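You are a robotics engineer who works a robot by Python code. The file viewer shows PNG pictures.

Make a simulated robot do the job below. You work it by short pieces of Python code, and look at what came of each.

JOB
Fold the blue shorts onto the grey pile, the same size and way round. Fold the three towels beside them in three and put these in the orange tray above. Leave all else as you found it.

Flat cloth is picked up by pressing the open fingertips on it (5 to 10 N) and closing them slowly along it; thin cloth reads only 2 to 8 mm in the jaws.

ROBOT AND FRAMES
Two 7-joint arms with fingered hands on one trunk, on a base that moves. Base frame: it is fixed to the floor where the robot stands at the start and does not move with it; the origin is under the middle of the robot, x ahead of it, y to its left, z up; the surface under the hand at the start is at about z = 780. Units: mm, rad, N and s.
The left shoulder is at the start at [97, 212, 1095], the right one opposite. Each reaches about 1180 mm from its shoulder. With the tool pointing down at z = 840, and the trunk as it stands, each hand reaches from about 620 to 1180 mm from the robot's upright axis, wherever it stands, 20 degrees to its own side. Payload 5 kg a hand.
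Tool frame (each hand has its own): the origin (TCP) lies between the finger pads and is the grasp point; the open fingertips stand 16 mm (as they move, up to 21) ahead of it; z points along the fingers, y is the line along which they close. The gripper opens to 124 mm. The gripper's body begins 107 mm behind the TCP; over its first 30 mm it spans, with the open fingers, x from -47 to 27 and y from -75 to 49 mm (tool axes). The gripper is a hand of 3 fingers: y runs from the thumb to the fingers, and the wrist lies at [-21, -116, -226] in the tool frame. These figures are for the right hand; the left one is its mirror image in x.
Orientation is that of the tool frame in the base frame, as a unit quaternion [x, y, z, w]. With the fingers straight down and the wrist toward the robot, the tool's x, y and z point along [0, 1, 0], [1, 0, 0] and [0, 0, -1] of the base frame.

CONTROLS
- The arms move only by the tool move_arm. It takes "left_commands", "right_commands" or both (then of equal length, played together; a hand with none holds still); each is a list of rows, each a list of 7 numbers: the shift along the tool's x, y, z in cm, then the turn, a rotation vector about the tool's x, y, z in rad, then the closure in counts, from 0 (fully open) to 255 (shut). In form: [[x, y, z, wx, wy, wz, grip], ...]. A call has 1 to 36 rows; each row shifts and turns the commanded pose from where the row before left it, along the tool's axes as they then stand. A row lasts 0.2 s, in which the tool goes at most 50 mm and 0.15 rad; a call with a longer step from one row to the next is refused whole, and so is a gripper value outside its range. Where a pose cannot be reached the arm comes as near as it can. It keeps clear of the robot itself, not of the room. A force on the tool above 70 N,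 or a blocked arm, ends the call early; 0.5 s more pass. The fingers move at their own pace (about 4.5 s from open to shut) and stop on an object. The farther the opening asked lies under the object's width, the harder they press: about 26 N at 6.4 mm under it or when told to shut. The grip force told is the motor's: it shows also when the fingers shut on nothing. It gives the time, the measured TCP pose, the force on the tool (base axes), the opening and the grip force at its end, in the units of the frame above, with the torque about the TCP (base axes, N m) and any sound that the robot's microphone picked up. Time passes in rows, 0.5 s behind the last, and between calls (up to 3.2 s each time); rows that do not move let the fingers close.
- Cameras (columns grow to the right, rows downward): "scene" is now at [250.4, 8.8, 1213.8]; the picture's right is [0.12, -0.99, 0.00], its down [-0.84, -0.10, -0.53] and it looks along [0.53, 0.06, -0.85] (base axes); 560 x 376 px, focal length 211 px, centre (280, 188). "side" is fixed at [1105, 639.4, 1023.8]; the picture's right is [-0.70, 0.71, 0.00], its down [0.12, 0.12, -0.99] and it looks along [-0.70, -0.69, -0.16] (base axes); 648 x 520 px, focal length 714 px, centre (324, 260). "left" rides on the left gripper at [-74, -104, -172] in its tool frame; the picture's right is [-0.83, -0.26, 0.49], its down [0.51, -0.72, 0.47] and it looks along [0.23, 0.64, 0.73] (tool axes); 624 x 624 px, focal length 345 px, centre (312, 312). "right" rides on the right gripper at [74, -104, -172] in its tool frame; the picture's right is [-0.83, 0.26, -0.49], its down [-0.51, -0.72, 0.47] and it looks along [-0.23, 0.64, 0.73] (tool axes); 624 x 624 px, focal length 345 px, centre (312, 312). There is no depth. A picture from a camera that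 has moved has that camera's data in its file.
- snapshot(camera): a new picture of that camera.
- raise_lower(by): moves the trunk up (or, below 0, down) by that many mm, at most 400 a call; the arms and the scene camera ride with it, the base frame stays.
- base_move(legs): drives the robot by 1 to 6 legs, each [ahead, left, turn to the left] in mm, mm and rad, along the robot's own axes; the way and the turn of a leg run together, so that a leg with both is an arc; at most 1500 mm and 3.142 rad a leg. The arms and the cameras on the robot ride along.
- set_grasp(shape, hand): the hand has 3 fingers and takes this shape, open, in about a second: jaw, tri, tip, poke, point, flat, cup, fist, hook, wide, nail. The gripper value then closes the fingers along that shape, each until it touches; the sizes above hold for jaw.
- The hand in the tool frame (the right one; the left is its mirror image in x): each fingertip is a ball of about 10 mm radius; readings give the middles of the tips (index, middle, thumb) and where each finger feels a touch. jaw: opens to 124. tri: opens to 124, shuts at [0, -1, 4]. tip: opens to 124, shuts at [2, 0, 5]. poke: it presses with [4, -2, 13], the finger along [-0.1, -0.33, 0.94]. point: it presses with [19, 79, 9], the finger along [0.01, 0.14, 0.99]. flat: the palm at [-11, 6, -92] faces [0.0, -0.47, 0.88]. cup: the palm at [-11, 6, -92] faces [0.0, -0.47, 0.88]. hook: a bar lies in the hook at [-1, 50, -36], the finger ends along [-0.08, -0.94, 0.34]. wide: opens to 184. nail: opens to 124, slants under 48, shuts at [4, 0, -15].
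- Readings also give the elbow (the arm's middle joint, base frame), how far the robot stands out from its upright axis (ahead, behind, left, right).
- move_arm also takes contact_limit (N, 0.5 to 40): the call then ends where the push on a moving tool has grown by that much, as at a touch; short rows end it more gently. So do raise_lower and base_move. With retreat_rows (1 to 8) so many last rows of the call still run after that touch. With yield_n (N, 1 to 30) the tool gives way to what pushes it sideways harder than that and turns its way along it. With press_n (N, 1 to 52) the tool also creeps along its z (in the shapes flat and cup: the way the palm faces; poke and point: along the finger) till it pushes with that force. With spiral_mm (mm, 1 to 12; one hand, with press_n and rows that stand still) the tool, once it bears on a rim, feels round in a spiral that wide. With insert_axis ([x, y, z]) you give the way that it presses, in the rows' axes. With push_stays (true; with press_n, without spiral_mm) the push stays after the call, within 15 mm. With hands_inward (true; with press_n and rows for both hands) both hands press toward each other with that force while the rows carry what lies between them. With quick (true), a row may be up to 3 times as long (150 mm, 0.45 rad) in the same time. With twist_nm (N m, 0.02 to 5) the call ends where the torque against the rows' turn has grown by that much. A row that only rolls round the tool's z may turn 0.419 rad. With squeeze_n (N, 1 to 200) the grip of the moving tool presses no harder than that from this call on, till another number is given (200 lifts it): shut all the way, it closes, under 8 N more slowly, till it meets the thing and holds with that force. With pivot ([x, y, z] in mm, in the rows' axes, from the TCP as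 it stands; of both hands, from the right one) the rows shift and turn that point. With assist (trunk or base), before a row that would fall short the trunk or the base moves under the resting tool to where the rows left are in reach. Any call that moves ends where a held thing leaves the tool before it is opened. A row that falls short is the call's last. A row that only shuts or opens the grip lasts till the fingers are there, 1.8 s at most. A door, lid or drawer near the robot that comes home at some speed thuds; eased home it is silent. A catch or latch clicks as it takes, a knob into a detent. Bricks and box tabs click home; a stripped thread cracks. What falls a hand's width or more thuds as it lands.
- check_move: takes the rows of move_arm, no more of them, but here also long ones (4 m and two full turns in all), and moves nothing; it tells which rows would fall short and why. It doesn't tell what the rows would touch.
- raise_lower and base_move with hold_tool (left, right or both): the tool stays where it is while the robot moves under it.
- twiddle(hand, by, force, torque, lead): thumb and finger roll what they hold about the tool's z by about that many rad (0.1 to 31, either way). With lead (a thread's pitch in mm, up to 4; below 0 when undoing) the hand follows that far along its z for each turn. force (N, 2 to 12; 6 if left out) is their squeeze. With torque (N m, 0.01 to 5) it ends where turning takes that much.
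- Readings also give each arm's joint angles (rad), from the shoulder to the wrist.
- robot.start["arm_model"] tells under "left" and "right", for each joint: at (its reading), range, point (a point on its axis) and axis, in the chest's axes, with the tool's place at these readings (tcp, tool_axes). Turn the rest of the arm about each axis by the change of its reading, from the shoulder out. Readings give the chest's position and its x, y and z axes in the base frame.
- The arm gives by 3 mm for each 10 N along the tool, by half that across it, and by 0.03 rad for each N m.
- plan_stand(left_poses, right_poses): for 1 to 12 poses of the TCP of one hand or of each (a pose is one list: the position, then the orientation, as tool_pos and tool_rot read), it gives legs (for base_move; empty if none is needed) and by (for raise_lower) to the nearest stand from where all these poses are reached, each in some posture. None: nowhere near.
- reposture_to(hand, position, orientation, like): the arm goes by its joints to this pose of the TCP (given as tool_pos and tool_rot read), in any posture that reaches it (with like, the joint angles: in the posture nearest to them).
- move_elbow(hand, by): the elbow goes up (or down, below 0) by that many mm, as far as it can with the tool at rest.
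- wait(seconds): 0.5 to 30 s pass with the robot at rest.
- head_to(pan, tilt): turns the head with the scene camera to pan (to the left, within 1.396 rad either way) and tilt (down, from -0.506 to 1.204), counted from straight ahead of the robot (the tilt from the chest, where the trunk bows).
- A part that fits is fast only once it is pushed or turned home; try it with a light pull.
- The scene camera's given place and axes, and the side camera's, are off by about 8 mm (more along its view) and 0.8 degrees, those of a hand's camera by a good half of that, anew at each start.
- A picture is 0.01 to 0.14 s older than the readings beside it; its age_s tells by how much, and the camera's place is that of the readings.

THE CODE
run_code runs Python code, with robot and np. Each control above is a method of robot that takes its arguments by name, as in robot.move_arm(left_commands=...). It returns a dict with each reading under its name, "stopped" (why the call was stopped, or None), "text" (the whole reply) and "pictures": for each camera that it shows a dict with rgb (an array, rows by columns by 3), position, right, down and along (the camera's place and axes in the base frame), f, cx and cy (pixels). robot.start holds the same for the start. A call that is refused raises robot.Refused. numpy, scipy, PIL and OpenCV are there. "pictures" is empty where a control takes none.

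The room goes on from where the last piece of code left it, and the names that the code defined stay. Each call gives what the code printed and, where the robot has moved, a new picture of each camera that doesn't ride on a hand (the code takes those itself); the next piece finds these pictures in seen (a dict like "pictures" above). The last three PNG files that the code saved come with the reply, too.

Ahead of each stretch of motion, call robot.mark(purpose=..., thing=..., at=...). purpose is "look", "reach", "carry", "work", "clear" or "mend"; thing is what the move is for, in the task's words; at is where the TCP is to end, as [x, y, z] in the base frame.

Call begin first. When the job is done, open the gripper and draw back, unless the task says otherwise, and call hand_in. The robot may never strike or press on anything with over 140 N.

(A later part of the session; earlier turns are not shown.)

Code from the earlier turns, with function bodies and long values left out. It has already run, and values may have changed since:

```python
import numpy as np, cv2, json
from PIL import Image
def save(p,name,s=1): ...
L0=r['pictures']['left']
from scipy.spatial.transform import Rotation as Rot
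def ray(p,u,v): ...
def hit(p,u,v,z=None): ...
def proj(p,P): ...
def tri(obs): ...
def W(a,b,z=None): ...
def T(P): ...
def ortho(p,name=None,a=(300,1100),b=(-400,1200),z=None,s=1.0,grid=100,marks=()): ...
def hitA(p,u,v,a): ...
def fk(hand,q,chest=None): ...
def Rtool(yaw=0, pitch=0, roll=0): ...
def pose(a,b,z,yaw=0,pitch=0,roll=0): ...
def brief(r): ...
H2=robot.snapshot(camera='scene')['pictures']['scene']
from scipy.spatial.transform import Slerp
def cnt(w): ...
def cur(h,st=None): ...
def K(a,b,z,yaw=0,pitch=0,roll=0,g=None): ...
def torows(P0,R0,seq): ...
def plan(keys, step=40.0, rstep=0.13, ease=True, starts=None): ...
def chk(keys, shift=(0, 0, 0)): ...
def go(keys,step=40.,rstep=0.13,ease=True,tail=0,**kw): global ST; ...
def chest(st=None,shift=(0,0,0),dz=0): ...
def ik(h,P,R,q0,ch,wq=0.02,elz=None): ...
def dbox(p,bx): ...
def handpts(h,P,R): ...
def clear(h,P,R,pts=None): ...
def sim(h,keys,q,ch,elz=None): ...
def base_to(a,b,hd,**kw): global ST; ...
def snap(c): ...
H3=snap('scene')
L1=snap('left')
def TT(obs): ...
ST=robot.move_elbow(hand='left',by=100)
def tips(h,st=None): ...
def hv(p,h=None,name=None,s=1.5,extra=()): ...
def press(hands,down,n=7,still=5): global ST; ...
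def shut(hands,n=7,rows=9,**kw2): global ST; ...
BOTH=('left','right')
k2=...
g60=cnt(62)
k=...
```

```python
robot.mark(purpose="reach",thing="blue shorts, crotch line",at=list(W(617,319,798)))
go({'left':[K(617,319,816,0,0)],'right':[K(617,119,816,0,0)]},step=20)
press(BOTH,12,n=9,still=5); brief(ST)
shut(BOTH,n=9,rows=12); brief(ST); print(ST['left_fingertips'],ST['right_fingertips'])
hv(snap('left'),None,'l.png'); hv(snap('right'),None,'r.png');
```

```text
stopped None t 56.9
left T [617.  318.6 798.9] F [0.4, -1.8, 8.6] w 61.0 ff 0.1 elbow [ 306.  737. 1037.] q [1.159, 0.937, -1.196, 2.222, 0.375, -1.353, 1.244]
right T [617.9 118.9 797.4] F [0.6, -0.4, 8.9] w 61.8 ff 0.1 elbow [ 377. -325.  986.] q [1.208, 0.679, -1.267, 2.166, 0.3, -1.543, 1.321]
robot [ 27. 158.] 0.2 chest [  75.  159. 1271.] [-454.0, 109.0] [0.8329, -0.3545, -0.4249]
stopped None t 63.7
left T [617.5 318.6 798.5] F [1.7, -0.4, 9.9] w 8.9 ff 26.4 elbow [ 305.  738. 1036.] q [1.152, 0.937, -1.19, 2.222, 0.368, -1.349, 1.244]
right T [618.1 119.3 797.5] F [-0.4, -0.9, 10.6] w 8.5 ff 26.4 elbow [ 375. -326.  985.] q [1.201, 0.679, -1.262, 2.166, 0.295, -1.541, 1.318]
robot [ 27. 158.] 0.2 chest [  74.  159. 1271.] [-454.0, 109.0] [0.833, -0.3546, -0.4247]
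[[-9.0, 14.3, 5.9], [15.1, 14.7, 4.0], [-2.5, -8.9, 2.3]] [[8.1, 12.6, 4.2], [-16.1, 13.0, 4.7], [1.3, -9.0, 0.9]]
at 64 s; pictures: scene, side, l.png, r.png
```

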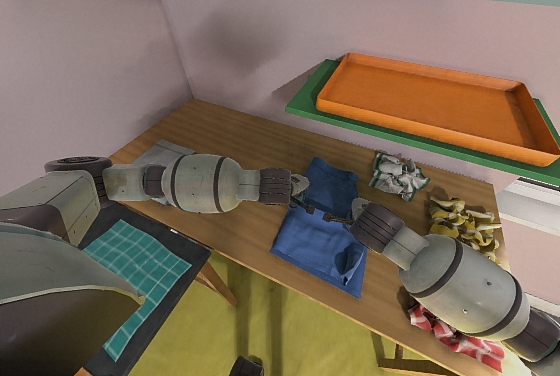

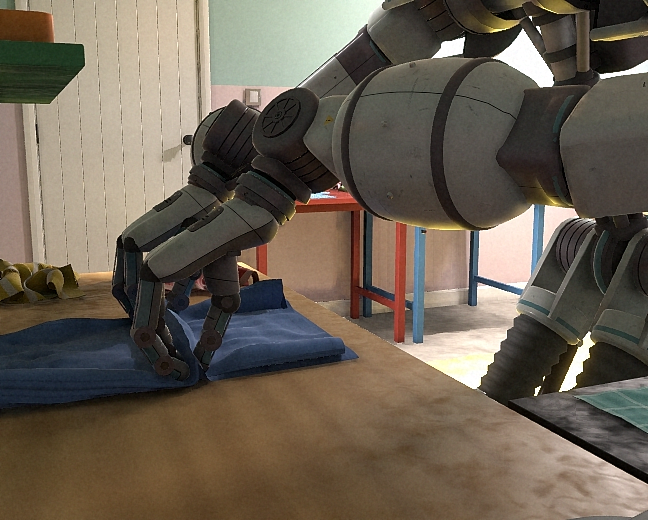

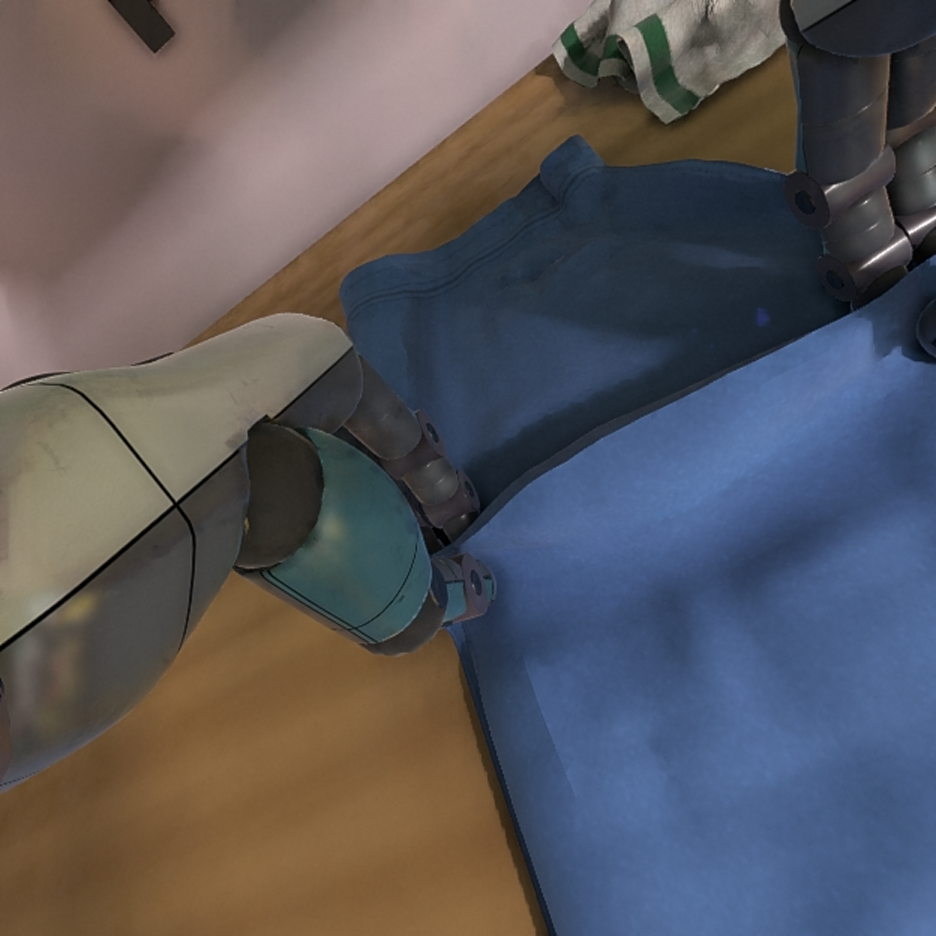

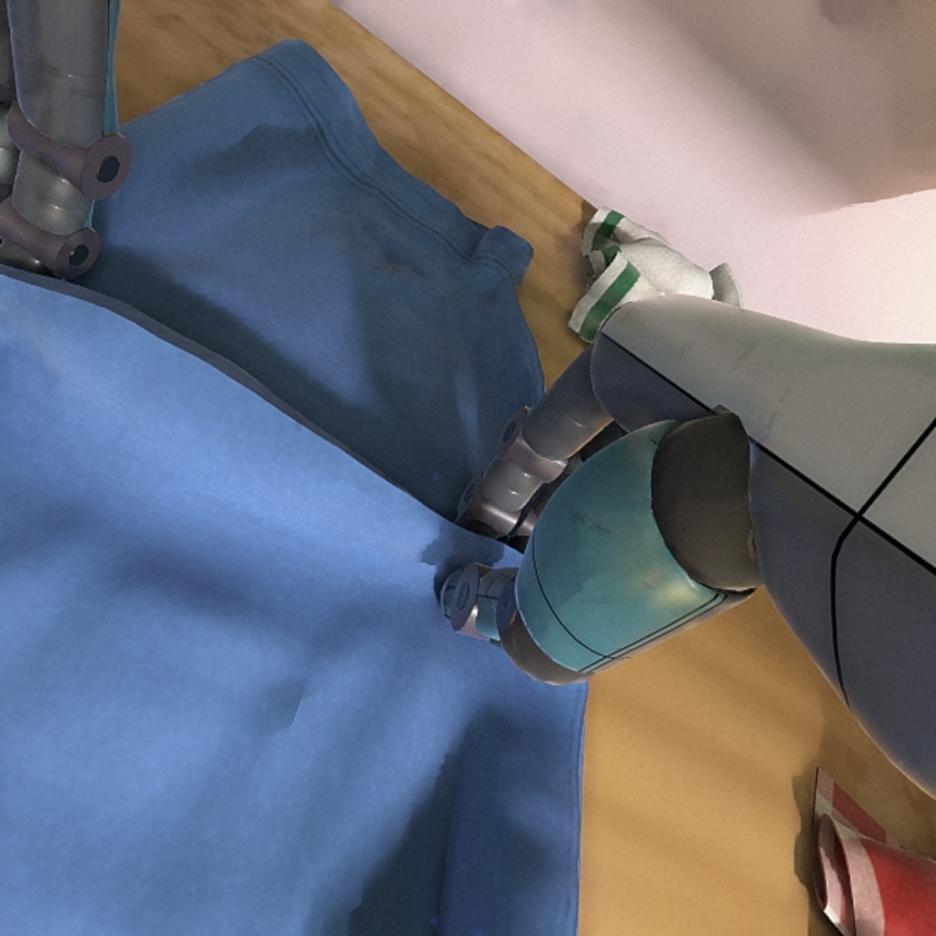

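```python
save(snap('side'),'s0.png',2)
robot.mark(purpose="carry",thing="blue shorts to the grey pile",at=list(W(430,965,830)))
go({'left':[K(617,319,885,0,0)],'right':[K(617,119,885,0,0)]},step=18); brief(ST)
save(snap('side'),'s1.png',2)
Image.fromarray(np.hstack([hv(snap('left'),None), hv(snap('right'),None)])).save('lr.png')
```

```text
off left 5.7 0.016
off right 4.9 0.01
stopped None t 65.6
left T [617.9 319.7 879.4] F [-0.4, -0.8, -1.3] w 8.5 ff 26.2 elbow [ 325.  742. 1064.] q [1.257, 0.949, -1.119, 2.306, 0.539, -1.484, 1.218]
right T [617.6 118.7 880.1] F [0.1, -0.2, -0.9] w 5.2 ff 25.7 elbow [ 402. -323. 1012.] q [1.293, 0.672, -1.182, 2.251, 0.443, -1.679, 1.285]
robot [ 27. 158.] 0.2 chest [  76.  159. 1270.] [-454.0, 109.0] [0.8321, -0.3543, -0.4268]
at 66 s; pictures: scene, side, s0.png, s1.png, lr.png
```

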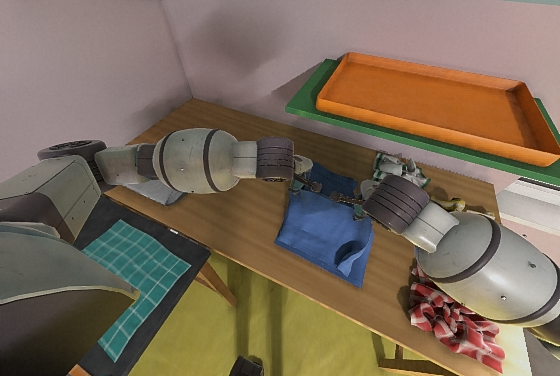

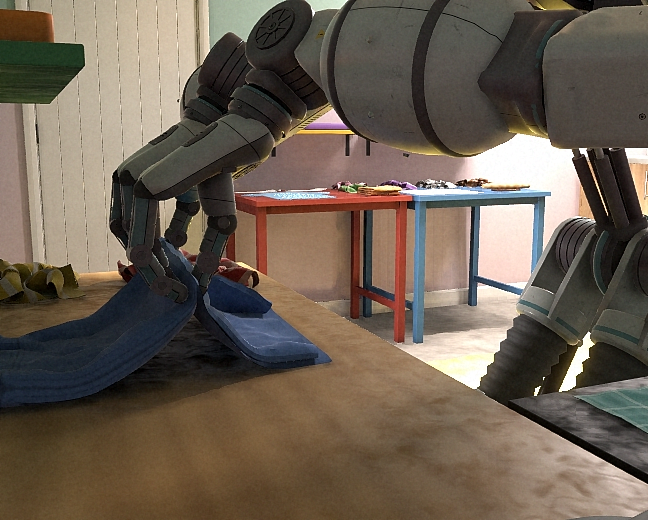

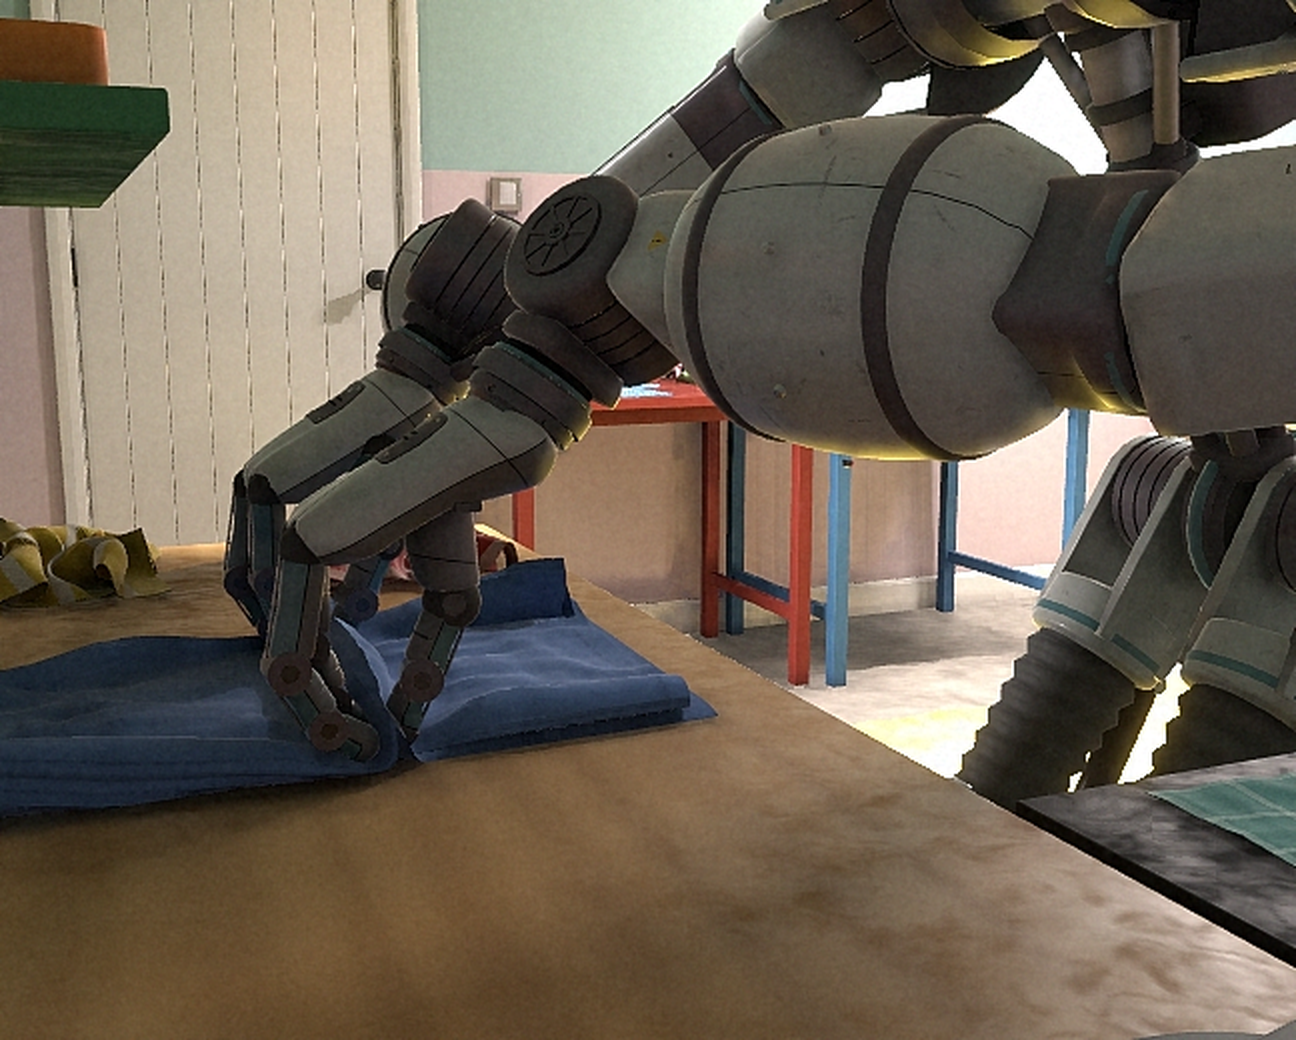

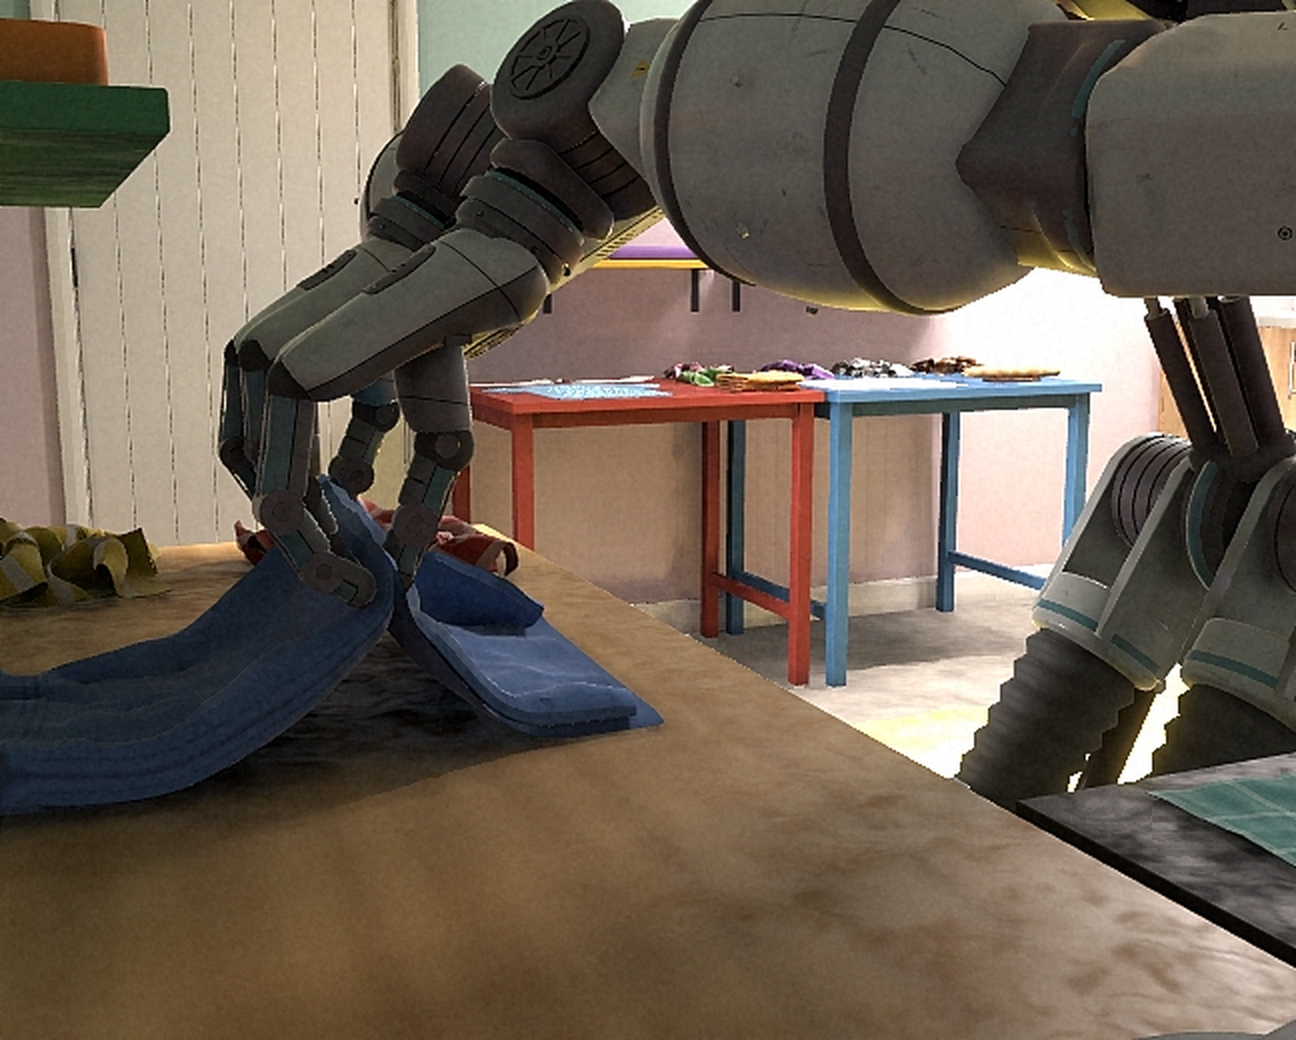

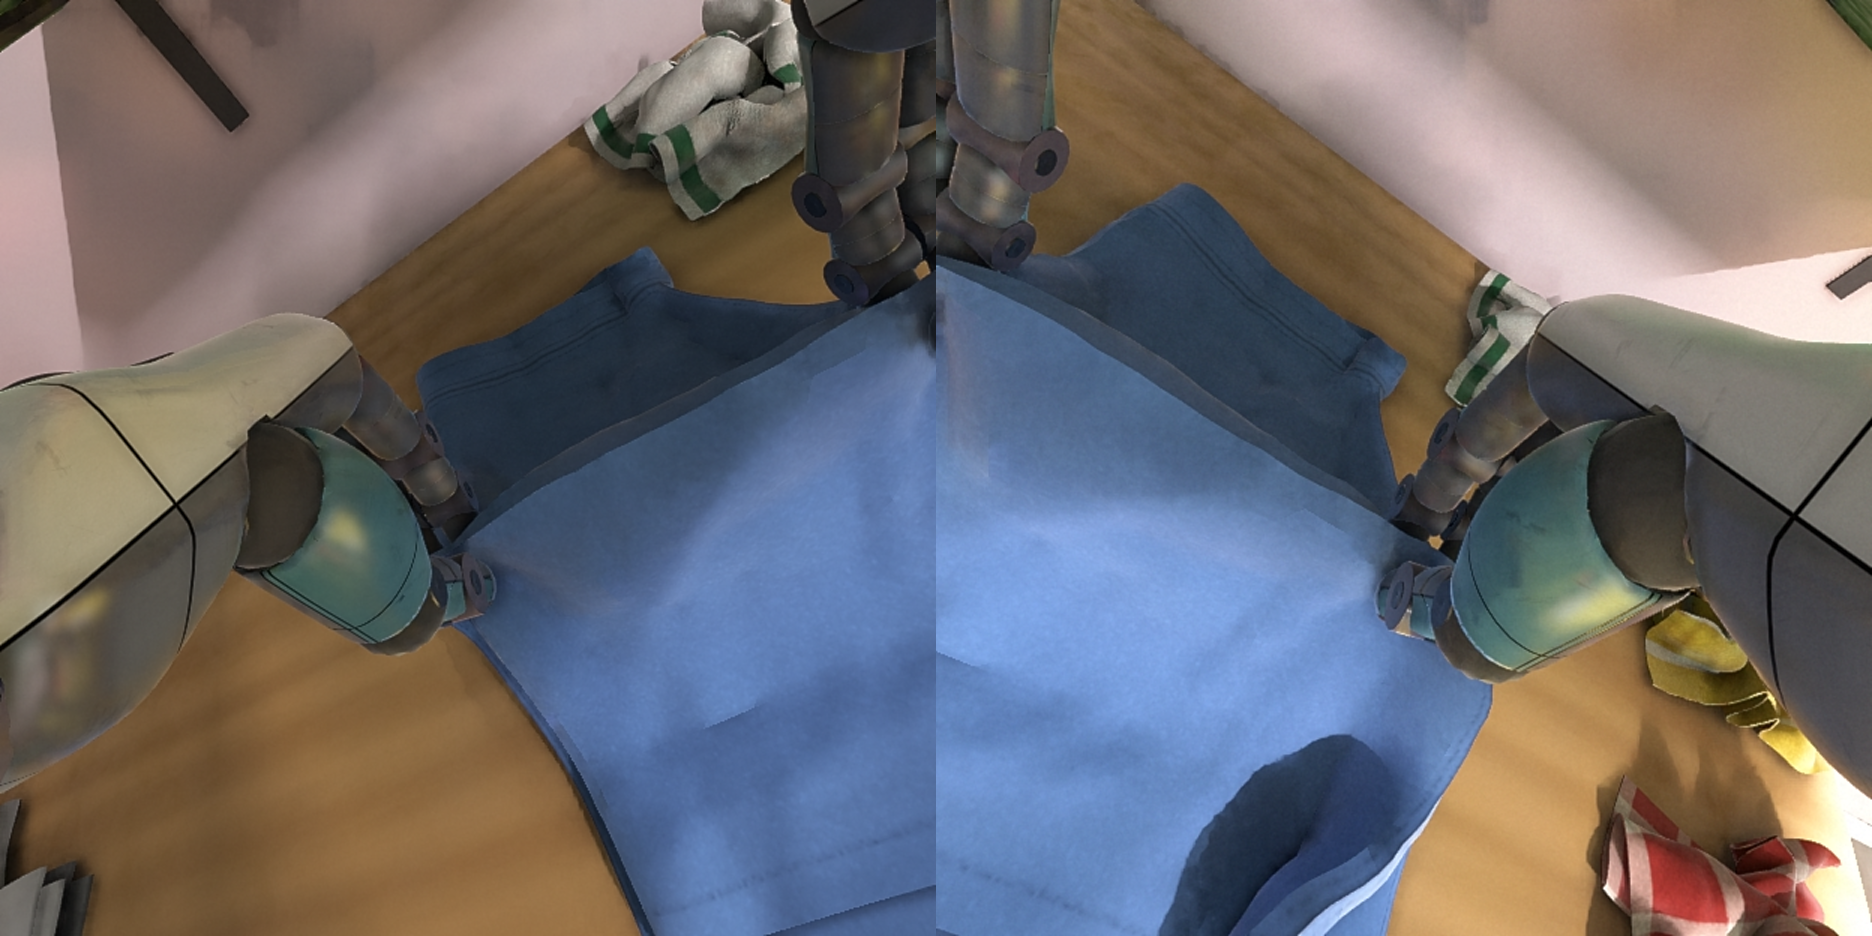

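```python
p=snap('side')
im=hv(p,None,None,s=4,extra=[W(a,b,785) for a in (560,617,680) for b in (100,150,200,250,300,350)])
Image.fromarray(im[900:1700,0:1500]).save('s1.png')
p2=snap('scene'); im=hv(p2,None,None,s=8); Image.fromarray(im[1100:2450,2000:3300]).save('h.png')
ortho(p2,'o1.png',a=(350,1000),b=(-100,600),s=1.5,z=785,grid=50);
```

```text
at 66 s; pictures: s1.png, h.png, o1.png
```

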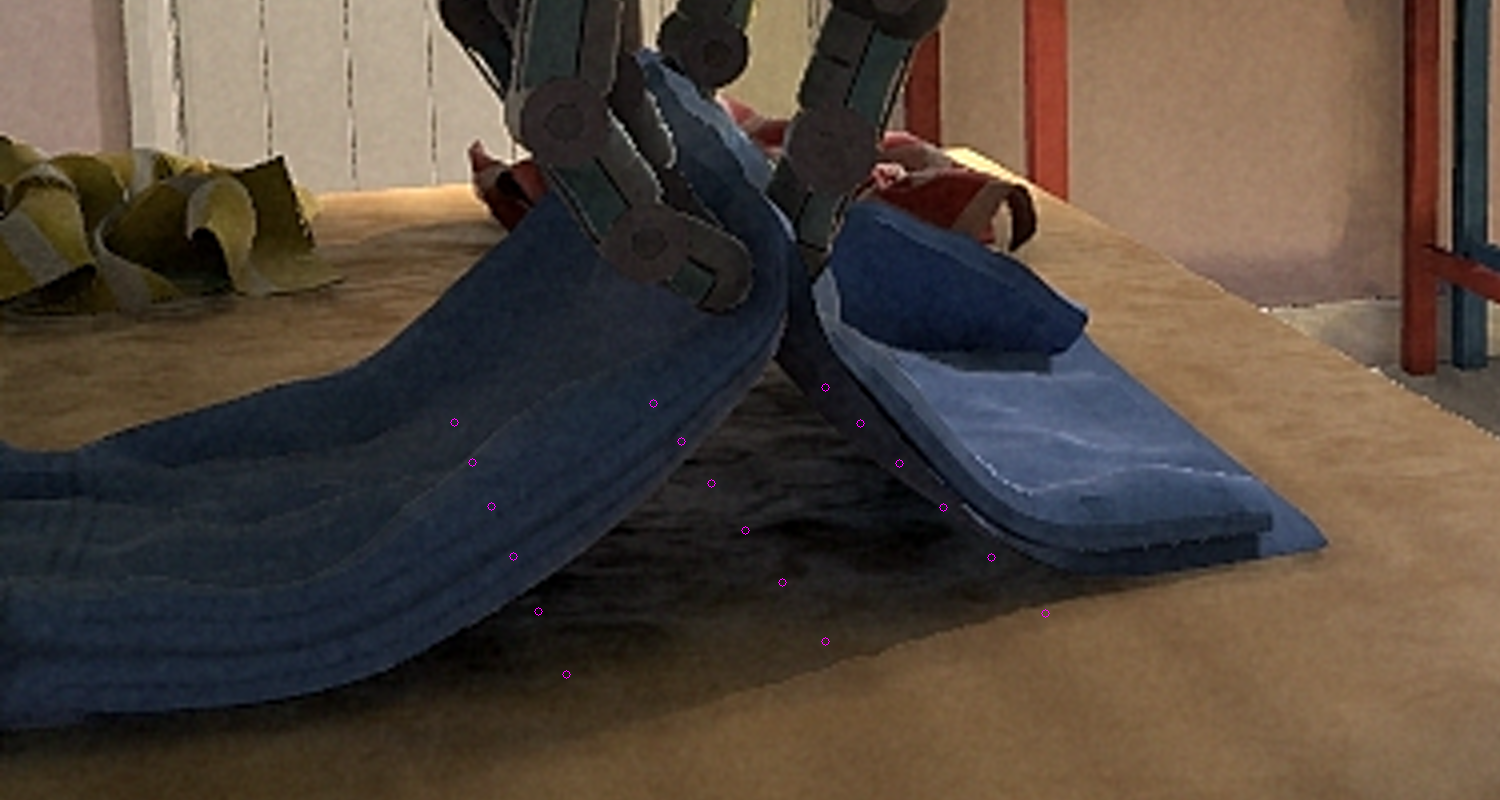

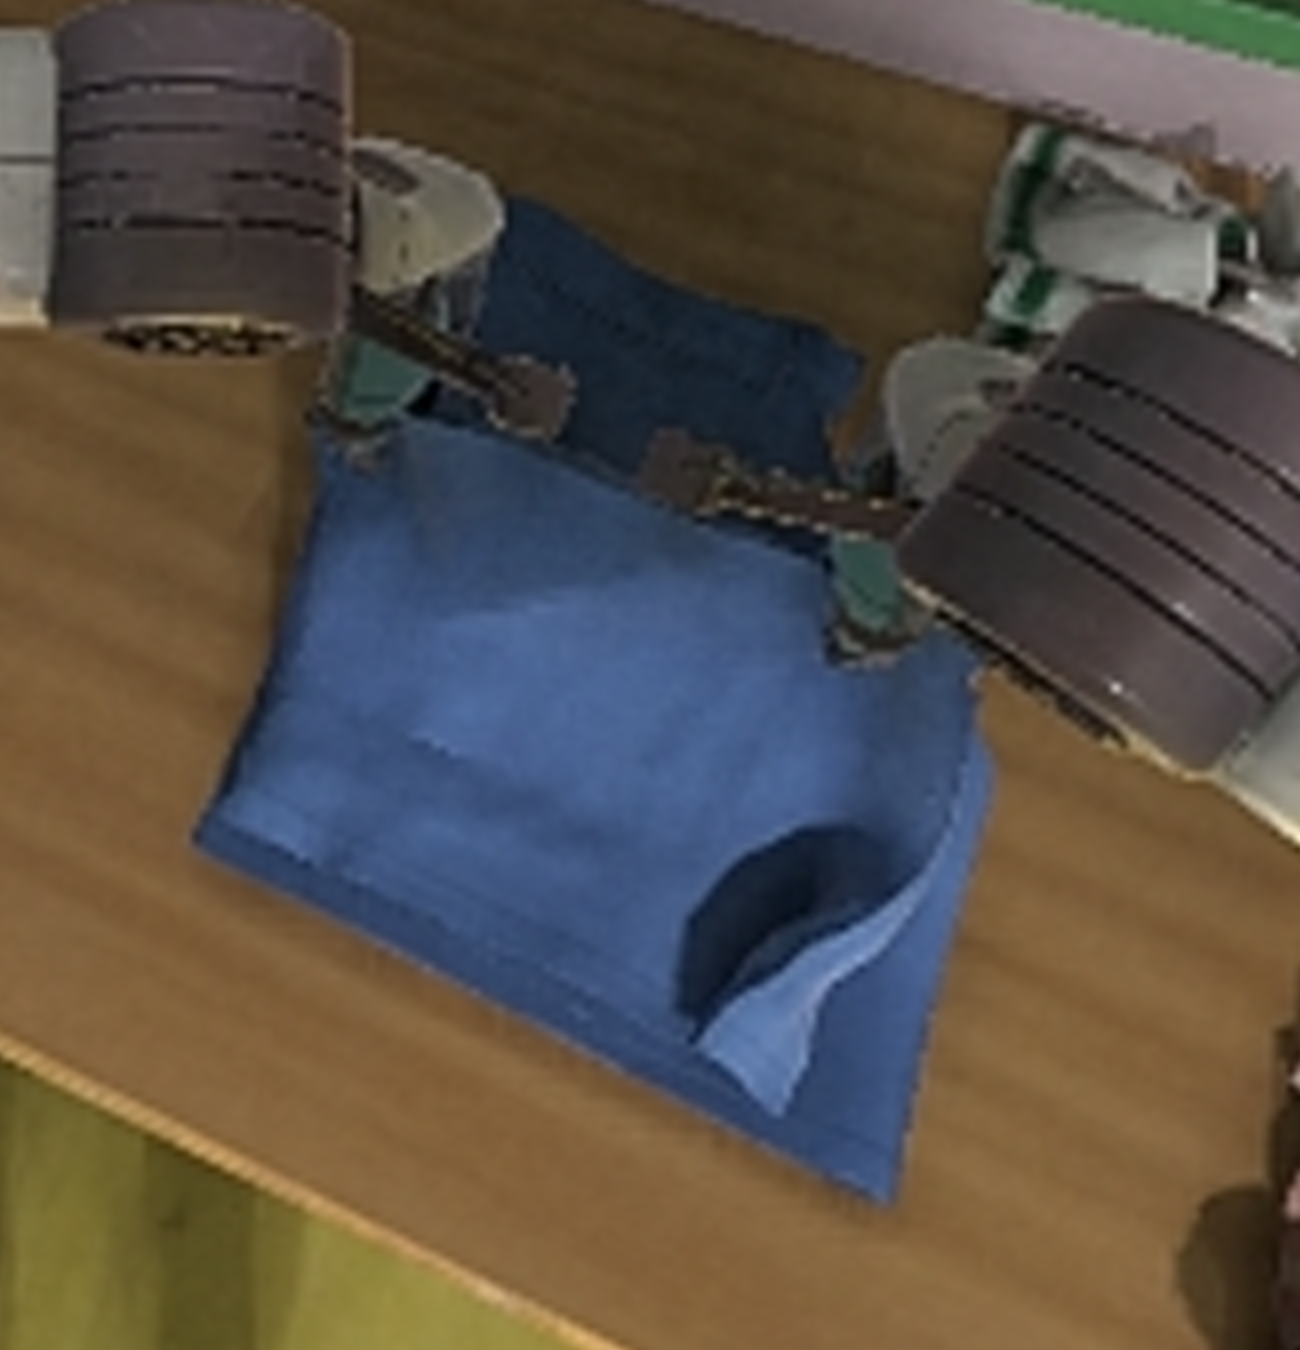

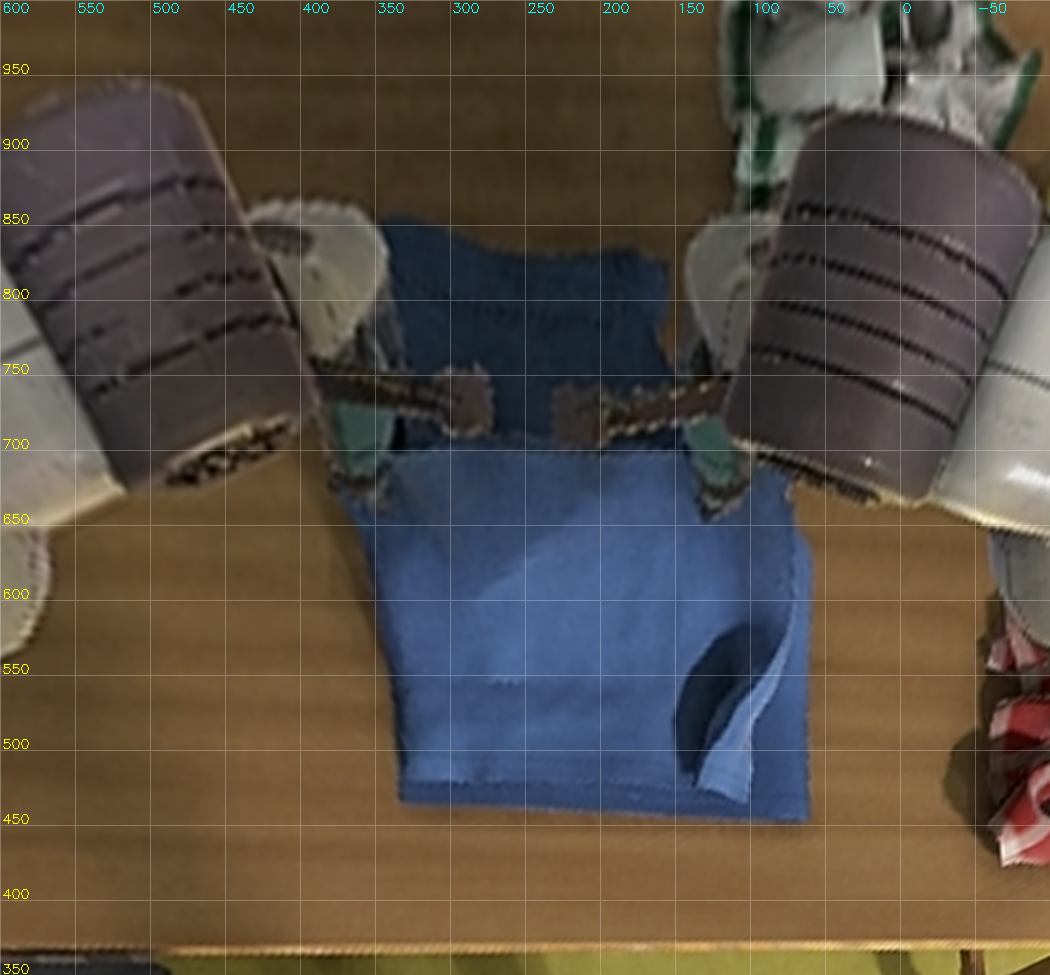

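```python
k={'left':[K(612,325,980,0,0),K(605,380,1075,0,0)],'right':[K(612,125,980,0,0),K(605,180,1075,0,0)]}
print(chk(k))
go(k,step=25); brief(ST)
save(snap('side'),'s1.png',2)
Image.fromarray(np.hstack([hv(snap('left'),None), hv(snap('right'),None)])).save('lr.png')
```

```text
every row is in reach
left fingertips at the last pose, as now bent (base frame): [[715.0, 99.0, 1070.0], [724.0, 120.0, 1071.0], [696.0, 113.0, 1073.0]]
right fingertips at the last pose, as now bent (base frame): [[642.0, -69.0, 1070.0], [631.0, -92.0, 1071.0], [620.0, -68.0, 1073.0]]
stopped None t 69.3
left T [ 604.1  380.4 1074.7] F [-0.6, -1.0, -2.1] w 8.5 ff 25.6 elbow [ 313.  786. 1162.] q [1.494, 1.103, -0.876, 2.41, 0.981, -1.621, 1.112]
right T [ 605.1  179.8 1075.8] F [0.5, 0.7, -1.0] w 5.2 ff 26.3 elbow [ 516. -268. 1183.] q [1.801, 0.539, -1.253, 2.283, 0.897, -1.876, 1.524]
robot [ 27. 158.] 0.2 chest [  76.  160. 1270.] [-454.0, 109.0] [0.8319, -0.3542, -0.4271]
at 70 s; pictures: scene, side, s1.png, lr.png
```

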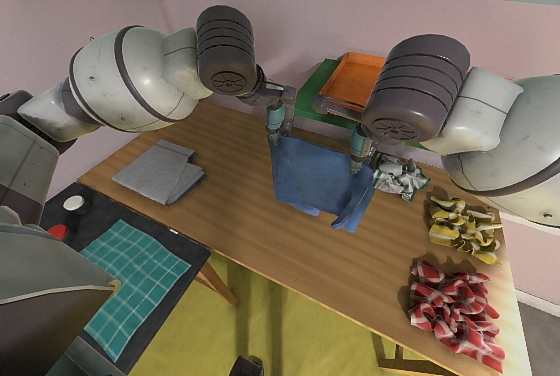

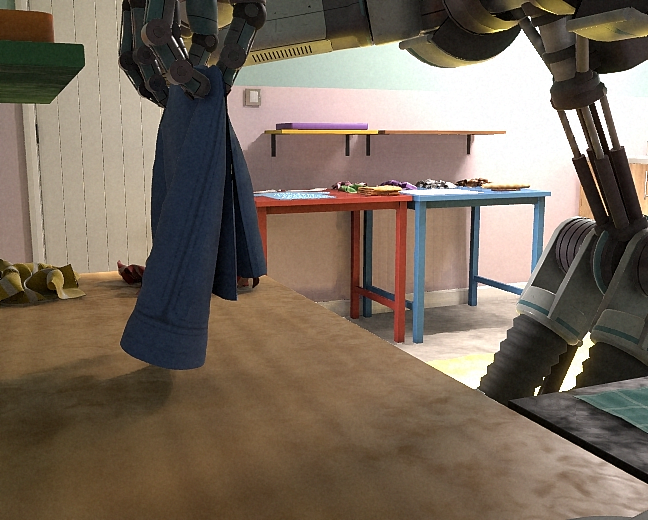

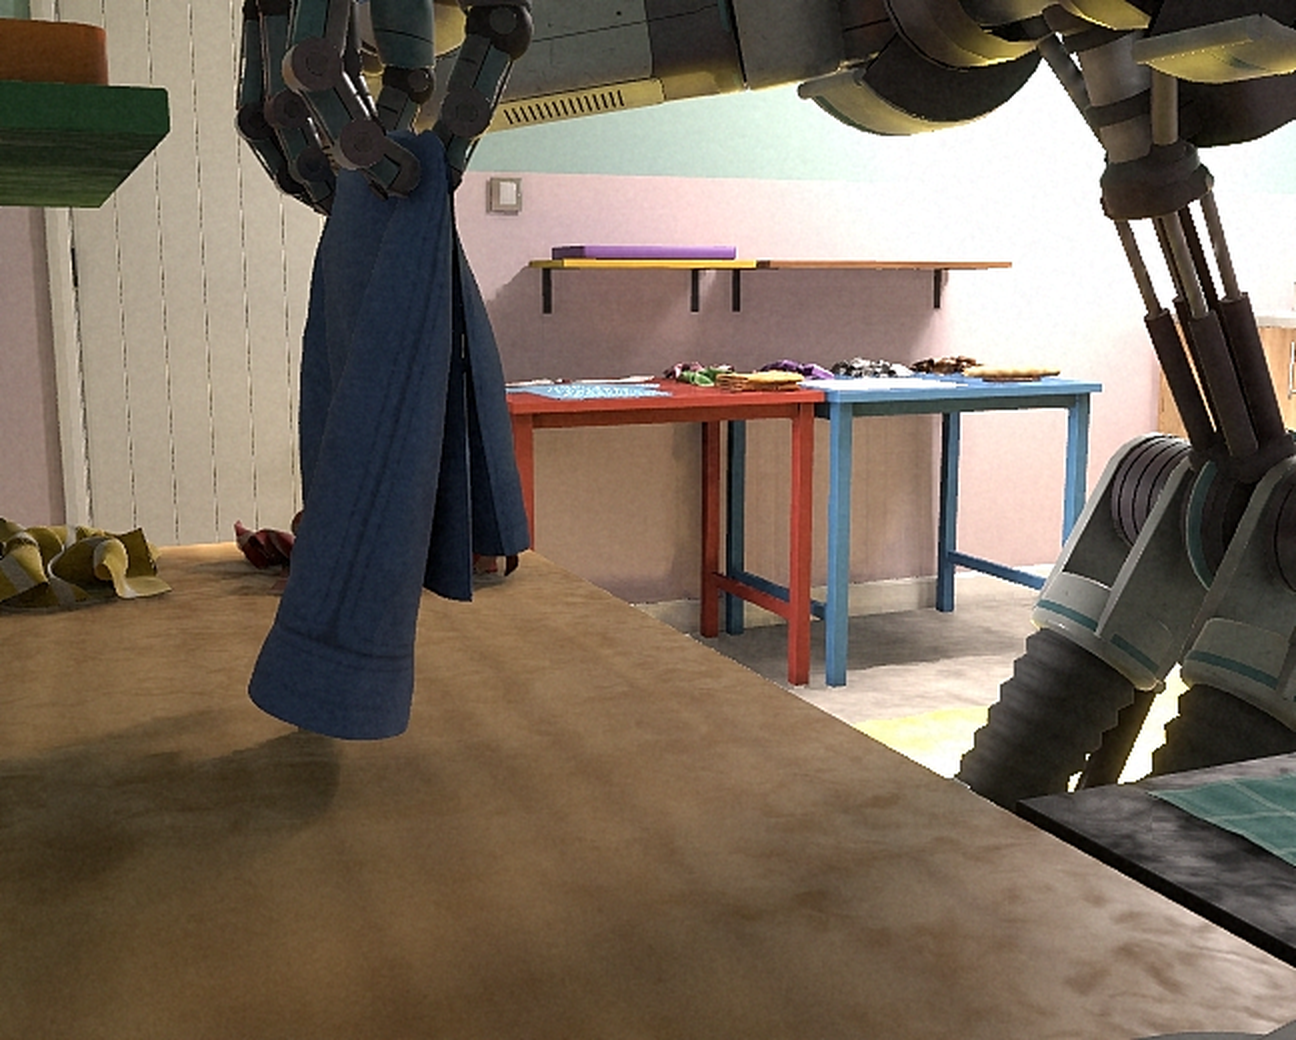

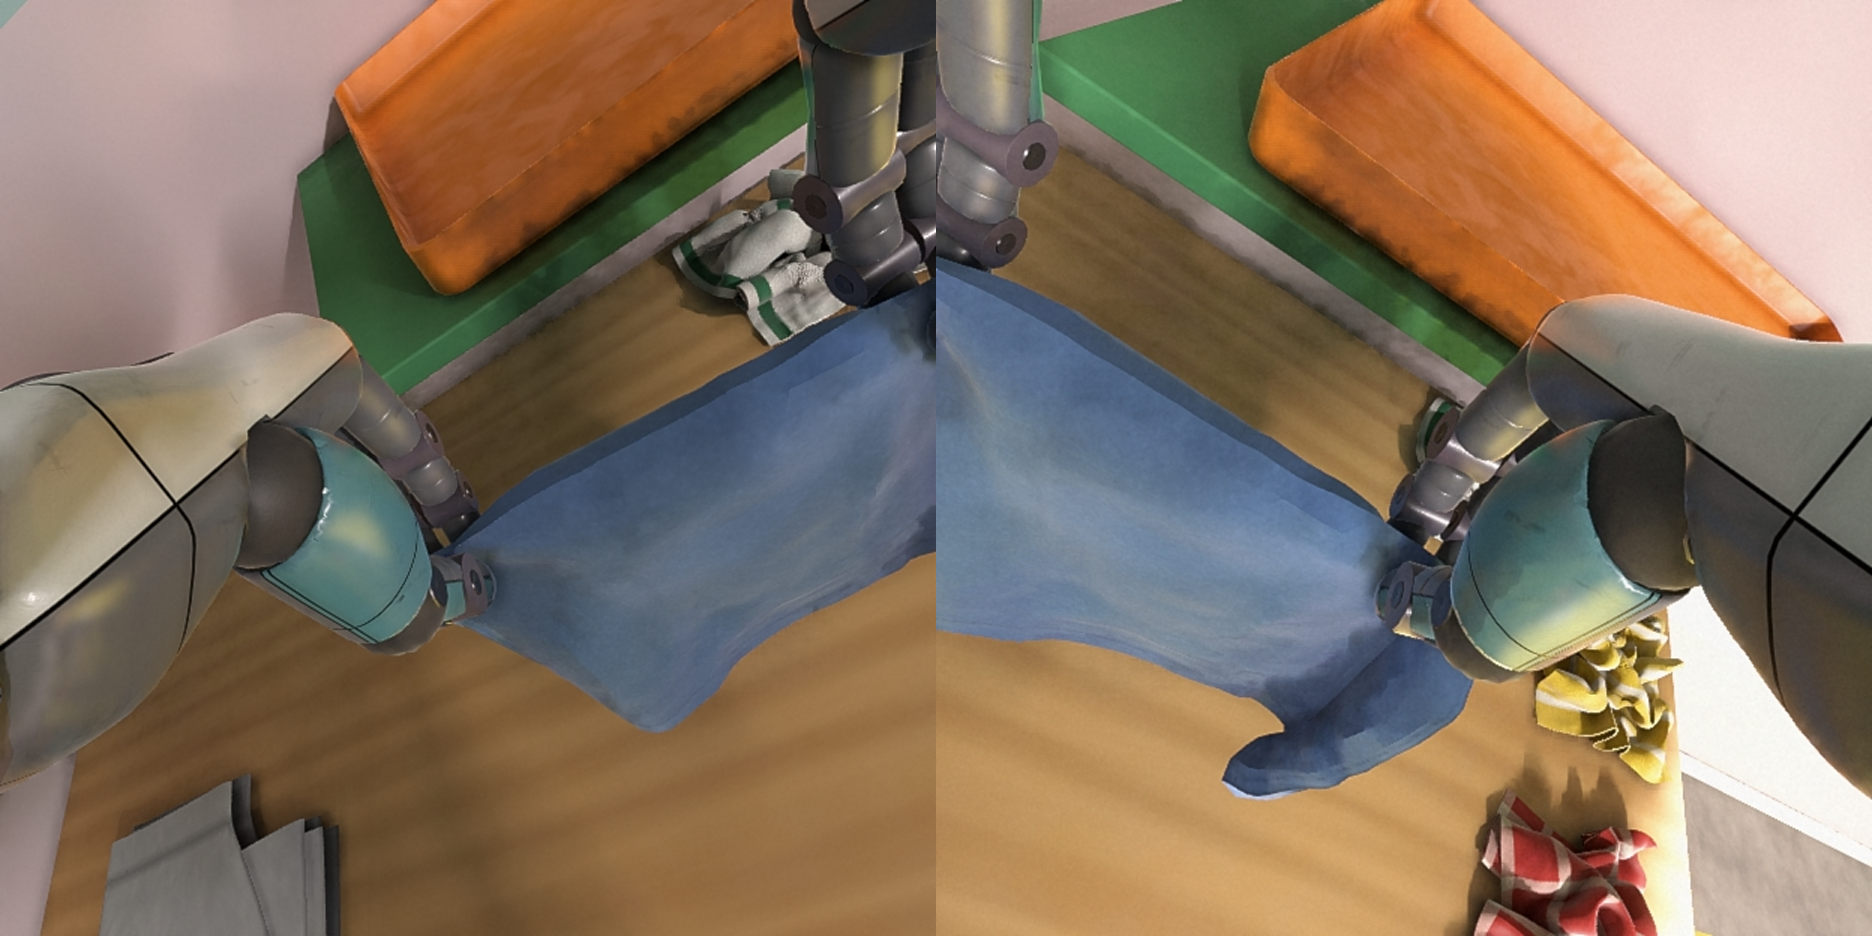

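```python
L4=snap('left')
print('waist R',TT([(L4,233/1.5,778/1.5),(L1,268/1.5,716/1.5),(H3,583/3,450/3)]))
print('waist L',TT([(L4,113/1.5,843/1.5),(L1,122/1.5,797/1.5),(H3,484/3,417/3)]))
print('hem R',TT([(L4,305/1.5,820/1.5),(L1,366/1.5,755/1.5),(H3,606/3,502/3)]))
print('near L',TT([(H3,336/3,538/3),(L0,198/1.5,633/1.5),(H2,588/3,388/3)]))
print('white jar',TT([(H3,222/3,608/3),(L0,135/1.5,785/1.5),(H2,499/3,416/3)]))
def lay(b):
    return [K(750,b,1075,0,20),K(690,b,1010,0,22),K(600,b,965,0,24),K(500,b,882,0,25),K(445,b,828,0,25)]
k={'left':lay(968),'right':lay(768)}
for sh in [(0,30,25),(0,40,18)]:
    print(chk(k,sh)); sim('left',k['left'],ST['left_joint angles'],chest(shift=sh)); sim('right',k['right'],ST['right_joint angles'],chest(shift=sh))
```

```text
waist R (array([686., 823., 796.]), [[np.float64(-0.1), np.float64(0.5)], [np.float64(-1.1), np.float64(-0.7)], [np.float64(0.2), np.float64(0.3)]])
waist L (array([ 680., 1005.,  800.]), [[np.float64(1.5), np.float64(-0.1)], [np.float64(-0.0), np.float64(0.6)], [np.float64(-0.2), np.float64(-0.5)]])
hem R (array([616., 721., 801.]), [[np.float64(-0.6), np.float64(0.2)], [np.float64(-1.6), np.float64(1.0)], [np.float64(0.6), np.float64(0.4)]])
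near L (array([413., 969., 818.]), [[np.float64(-0.3), np.float64(-0.2)], [np.float64(1.5), np.float64(1.5)], [np.float64(0.3), np.float64(-0.5)]])
white jar (array([284., 984., 823.]), [[np.float64(-0.8), np.float64(0.6)], [np.float64(0.8), np.float64(-0.4)], [np.float64(0.4), np.float64(-0.4)]])
every row is in reach
left fingertips at the last pose, as now bent (base frame): [[952.0, 327.0, 831.0], [969.0, 343.0, 832.0], [942.0, 347.0, 824.0]]
right fingertips at the last pose, as now bent (base frame): [[814.0, 206.0, 828.0], [795.0, 190.0, 828.0], [795.0, 216.0, 822.0]]
left [ 750.  968. 1075.] err 0.0 0.0 q [ 1.54  0.76 -0.67  1.15  1.32 -0.95 -0.35] elbow [ 168.  836. 1122.] clear shelf,table (482, 282)
left [ 690.  968. 1010.] err 0.0 0.0 q [ 1.34  0.88 -0.62  1.32  1.37 -0.83 -0.35] elbow [  89.  846. 1085.] clear shelf,table (492, 245)
left [600. 968. 965.] err 0.0 0.0 q [ 1.09  1.06 -0.55  1.51  1.49 -0.68 -0.38] elbow [ -17.  854. 1080.] clear shelf,table (533, 221)
left [500. 968. 882.] err 0.0 0.0 q [ 0.71  1.19 -0.38  1.61  1.72 -0.48 -0.6 ] elbow [-115.  842. 1086.] clear shelf,table (577, 137)
left [445. 968. 828.] err 0.0 0.0 q [ 0.45  1.17 -0.21  1.61  1.87 -0.44 -0.81] elbow [-156.  822. 1070.] clear shelf,table (609, 83)
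right [ 750.  768. 1075.] err 0.0 0.0 q [ 1.95 -0.1  -1.51  1.12  0.49 -1.66  1.59] elbow [ 568.  304. 1235.] clear shelf,table (137, 337)
right [ 690.  768. 1010.] err 0.0 0.0 q [ 1.88 -0.12 -1.58  1.23  0.43 -1.74  1.72] elbow [ 560.  308. 1197.] clear shelf,table (125, 269)
right [600. 768. 965.] err 0.0 0.0 q [ 1.81 -0.18 -1.64  1.34  0.38 -1.87  1.84] elbow [ 538.  327. 1165.] clear shelf,table (130, 221)
right [500. 768. 882.] err 0.0 0.0 q [ 1.68 -0.27 -1.74  1.35  0.31 -1.96  1.97] elbow [ 493.  354. 1109.] clear shelf,table (165, 137)
right [445. 768. 828.] err 0.0 0.0 q [ 1.59 -0.34 -1.8   1.3   0.28 -1.98  2.04] elbow [ 457.  368. 1074.] clear shelf,table (200, 83)
every row is in reach
left fingertips at the last pose, as now bent (base frame): [[916.0, 423.0, 831.0], [931.0, 441.0, 832.0], [903.0, 442.0, 824.0]]
right fingertips at the last pose, as now bent (base frame): [[794.0, 287.0, 828.0], [776.0, 269.0, 828.0], [773.0, 294.0, 821.0]]
left [ 750.  968. 1075.] err 0.0 0.0 q [ 1.44  0.95 -0.62  1.27  1.35 -0.92 -0.27] elbow [ 158.  862. 1125.] clear shelf,table (482, 285)
left [ 690.  968. 1010.] err 0.0 0.0 q [ 1.21  1.08 -0.57  1.42  1.43 -0.75 -0.28] elbow [  76.  873. 1108.] clear shelf,table (492, 268)
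left [600. 968. 965.] err 0.0 0.0 q [ 0.92  1.3  -0.53  1.59  1.62 -0.5  -0.34] elbow [ -27.  884. 1145.] clear shelf,table (533, 221)
left [500. 968. 882.] err 0.0 0.0 q [ 0.22  1.23  0.08  1.67  1.75 -0.44 -0.6 ] elbow [-116.  852. 1102.] clear shelf,table (577, 137)
left [445. 968. 828.] err 0.0 0.0 q [ 0.04  1.1   0.25  1.68  1.8  -0.48 -0.79] elbow [-156.  816. 1056.] clear shelf,table (609, 83)
right [ 750.  768. 1075.] err 0.0 0.0 q [ 1.96 -0.25 -1.52  1.04  0.5  -1.61  1.57] elbow [ 542.  304. 1238.] clear shelf,table (161, 337)
right [ 690.  768. 1010.] err 0.0 0.0 q [ 1.88 -0.25 -1.6   1.16  0.43 -1.69  1.7 ] elbow [ 536.  306. 1200.] clear shelf,table (147, 269)
right [600. 768. 965.] err 0.0 0.0 q [ 1.81 -0.3  -1.67  1.28  0.38 -1.83  1.82] elbow [ 517.  321. 1169.] clear shelf,table (151, 221)
right [500. 768. 882.] err 0.0 0.0 q [ 1.68 -0.39 -1.78  1.31  0.32 -1.92  1.96] elbow [ 474.  347. 1114.] clear shelf,table (183, 137)
right [445. 768. 828.] err 0.6 0.002 q [ 1.31 -0.4  -1.6   1.27 -0.18 -1.95  1.73] elbow [397. 329. 985.] clear shelf,table (273, 83)
at 73 s; pictures: scene, side
```

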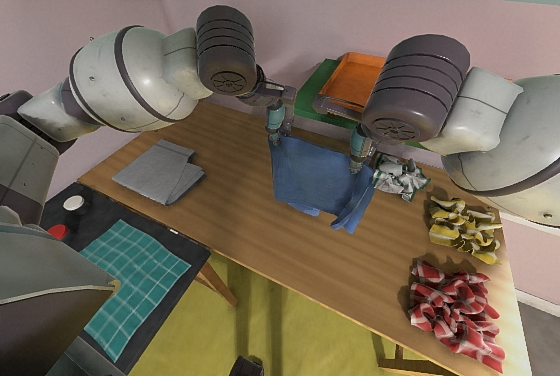

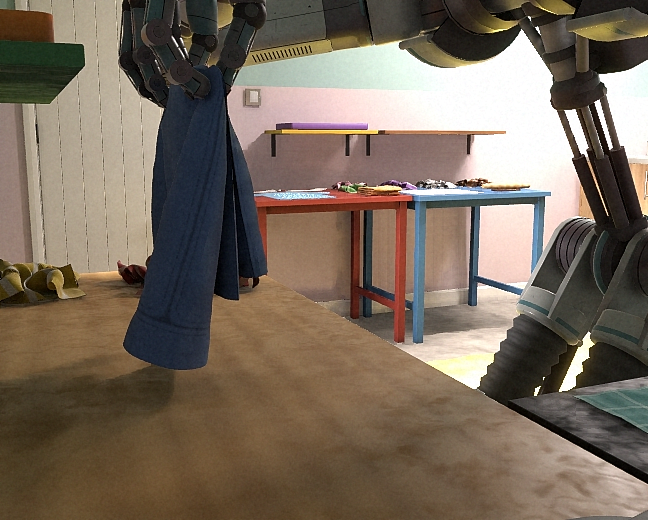

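```python
robot.mark(purpose="carry",thing="blue shorts to the grey pile",at=list(W(445,967,828)))
brief(base_to(27,188,25))
def mid(h,k,t=0.5):
    P,R=cur(h); return ((1-t)*P+t*k[0],Slerp([0,1],Rot.from_matrix([R,k[1]]))(t).as_matrix(),None)
k={'left':[K(750,967,1085,0,20)],'right':[K(750,767,1085,0,20)]}
print(chk(k))
go(k,step=35); brief(ST)
save(snap('scene'),'h.png',3)
Image.fromarray(np.hstack([hv(snap('left'),None), hv(snap('right'),None)])).save('lr.png')
```

```text
stopped None t 75.3
left T [ 455.4  635.5 1074.3] F [0.0, -0.7, -1.5] w 8.1 ff 26.3 elbow [  19.  879. 1162.] q [1.494, 1.101, -0.876, 2.41, 0.981, -1.621, 1.112]
right T [ 540.9  453.5 1075.5] F [-0.4, 0.6, -1.1] w 5.2 ff 26.4 elbow [ 651.   10. 1182.] q [1.799, 0.539, -1.253, 2.285, 0.897, -1.876, 1.525]
robot [ 25. 187.] 25.2 chest [  71.  211. 1270.] [-454.0, 109.0] [0.9036, 0.0322, -0.4271]
every row is in reach
left fingertips at the last pose, as now bent (base frame): [[1080.0, 580.0, 1085.0], [1089.0, 602.0, 1086.0], [1063.0, 595.0, 1081.0]]
right fingertips at the last pose, as now bent (base frame): [[1008.0, 413.0, 1084.0], [997.0, 391.0, 1084.0], [987.0, 415.0, 1080.0]]
stopped None t 78.8
left T [ 750.   966.8 1085. ] F [-0.8, -2.1, -1.5] w 7.8 ff 25.9 elbow [ 160.  845. 1145.] q [1.606, 0.798, -0.798, 1.157, 1.382, -0.911, -0.323]
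right T [ 750.4  766.1 1084.8] F [0.3, 1.2, -1.4] w 5.2 ff 25.2 elbow [ 570.  302. 1254.] q [1.995, -0.096, -1.553, 1.127, 0.557, -1.658, 1.613]
robot [ 25. 187.] 25.2 chest [  71.  211. 1270.] [-454.0, 109.0] [0.9037, 0.0325, -0.4269]
at 80 s; pictures: scene, side, h.png, lr.png
```

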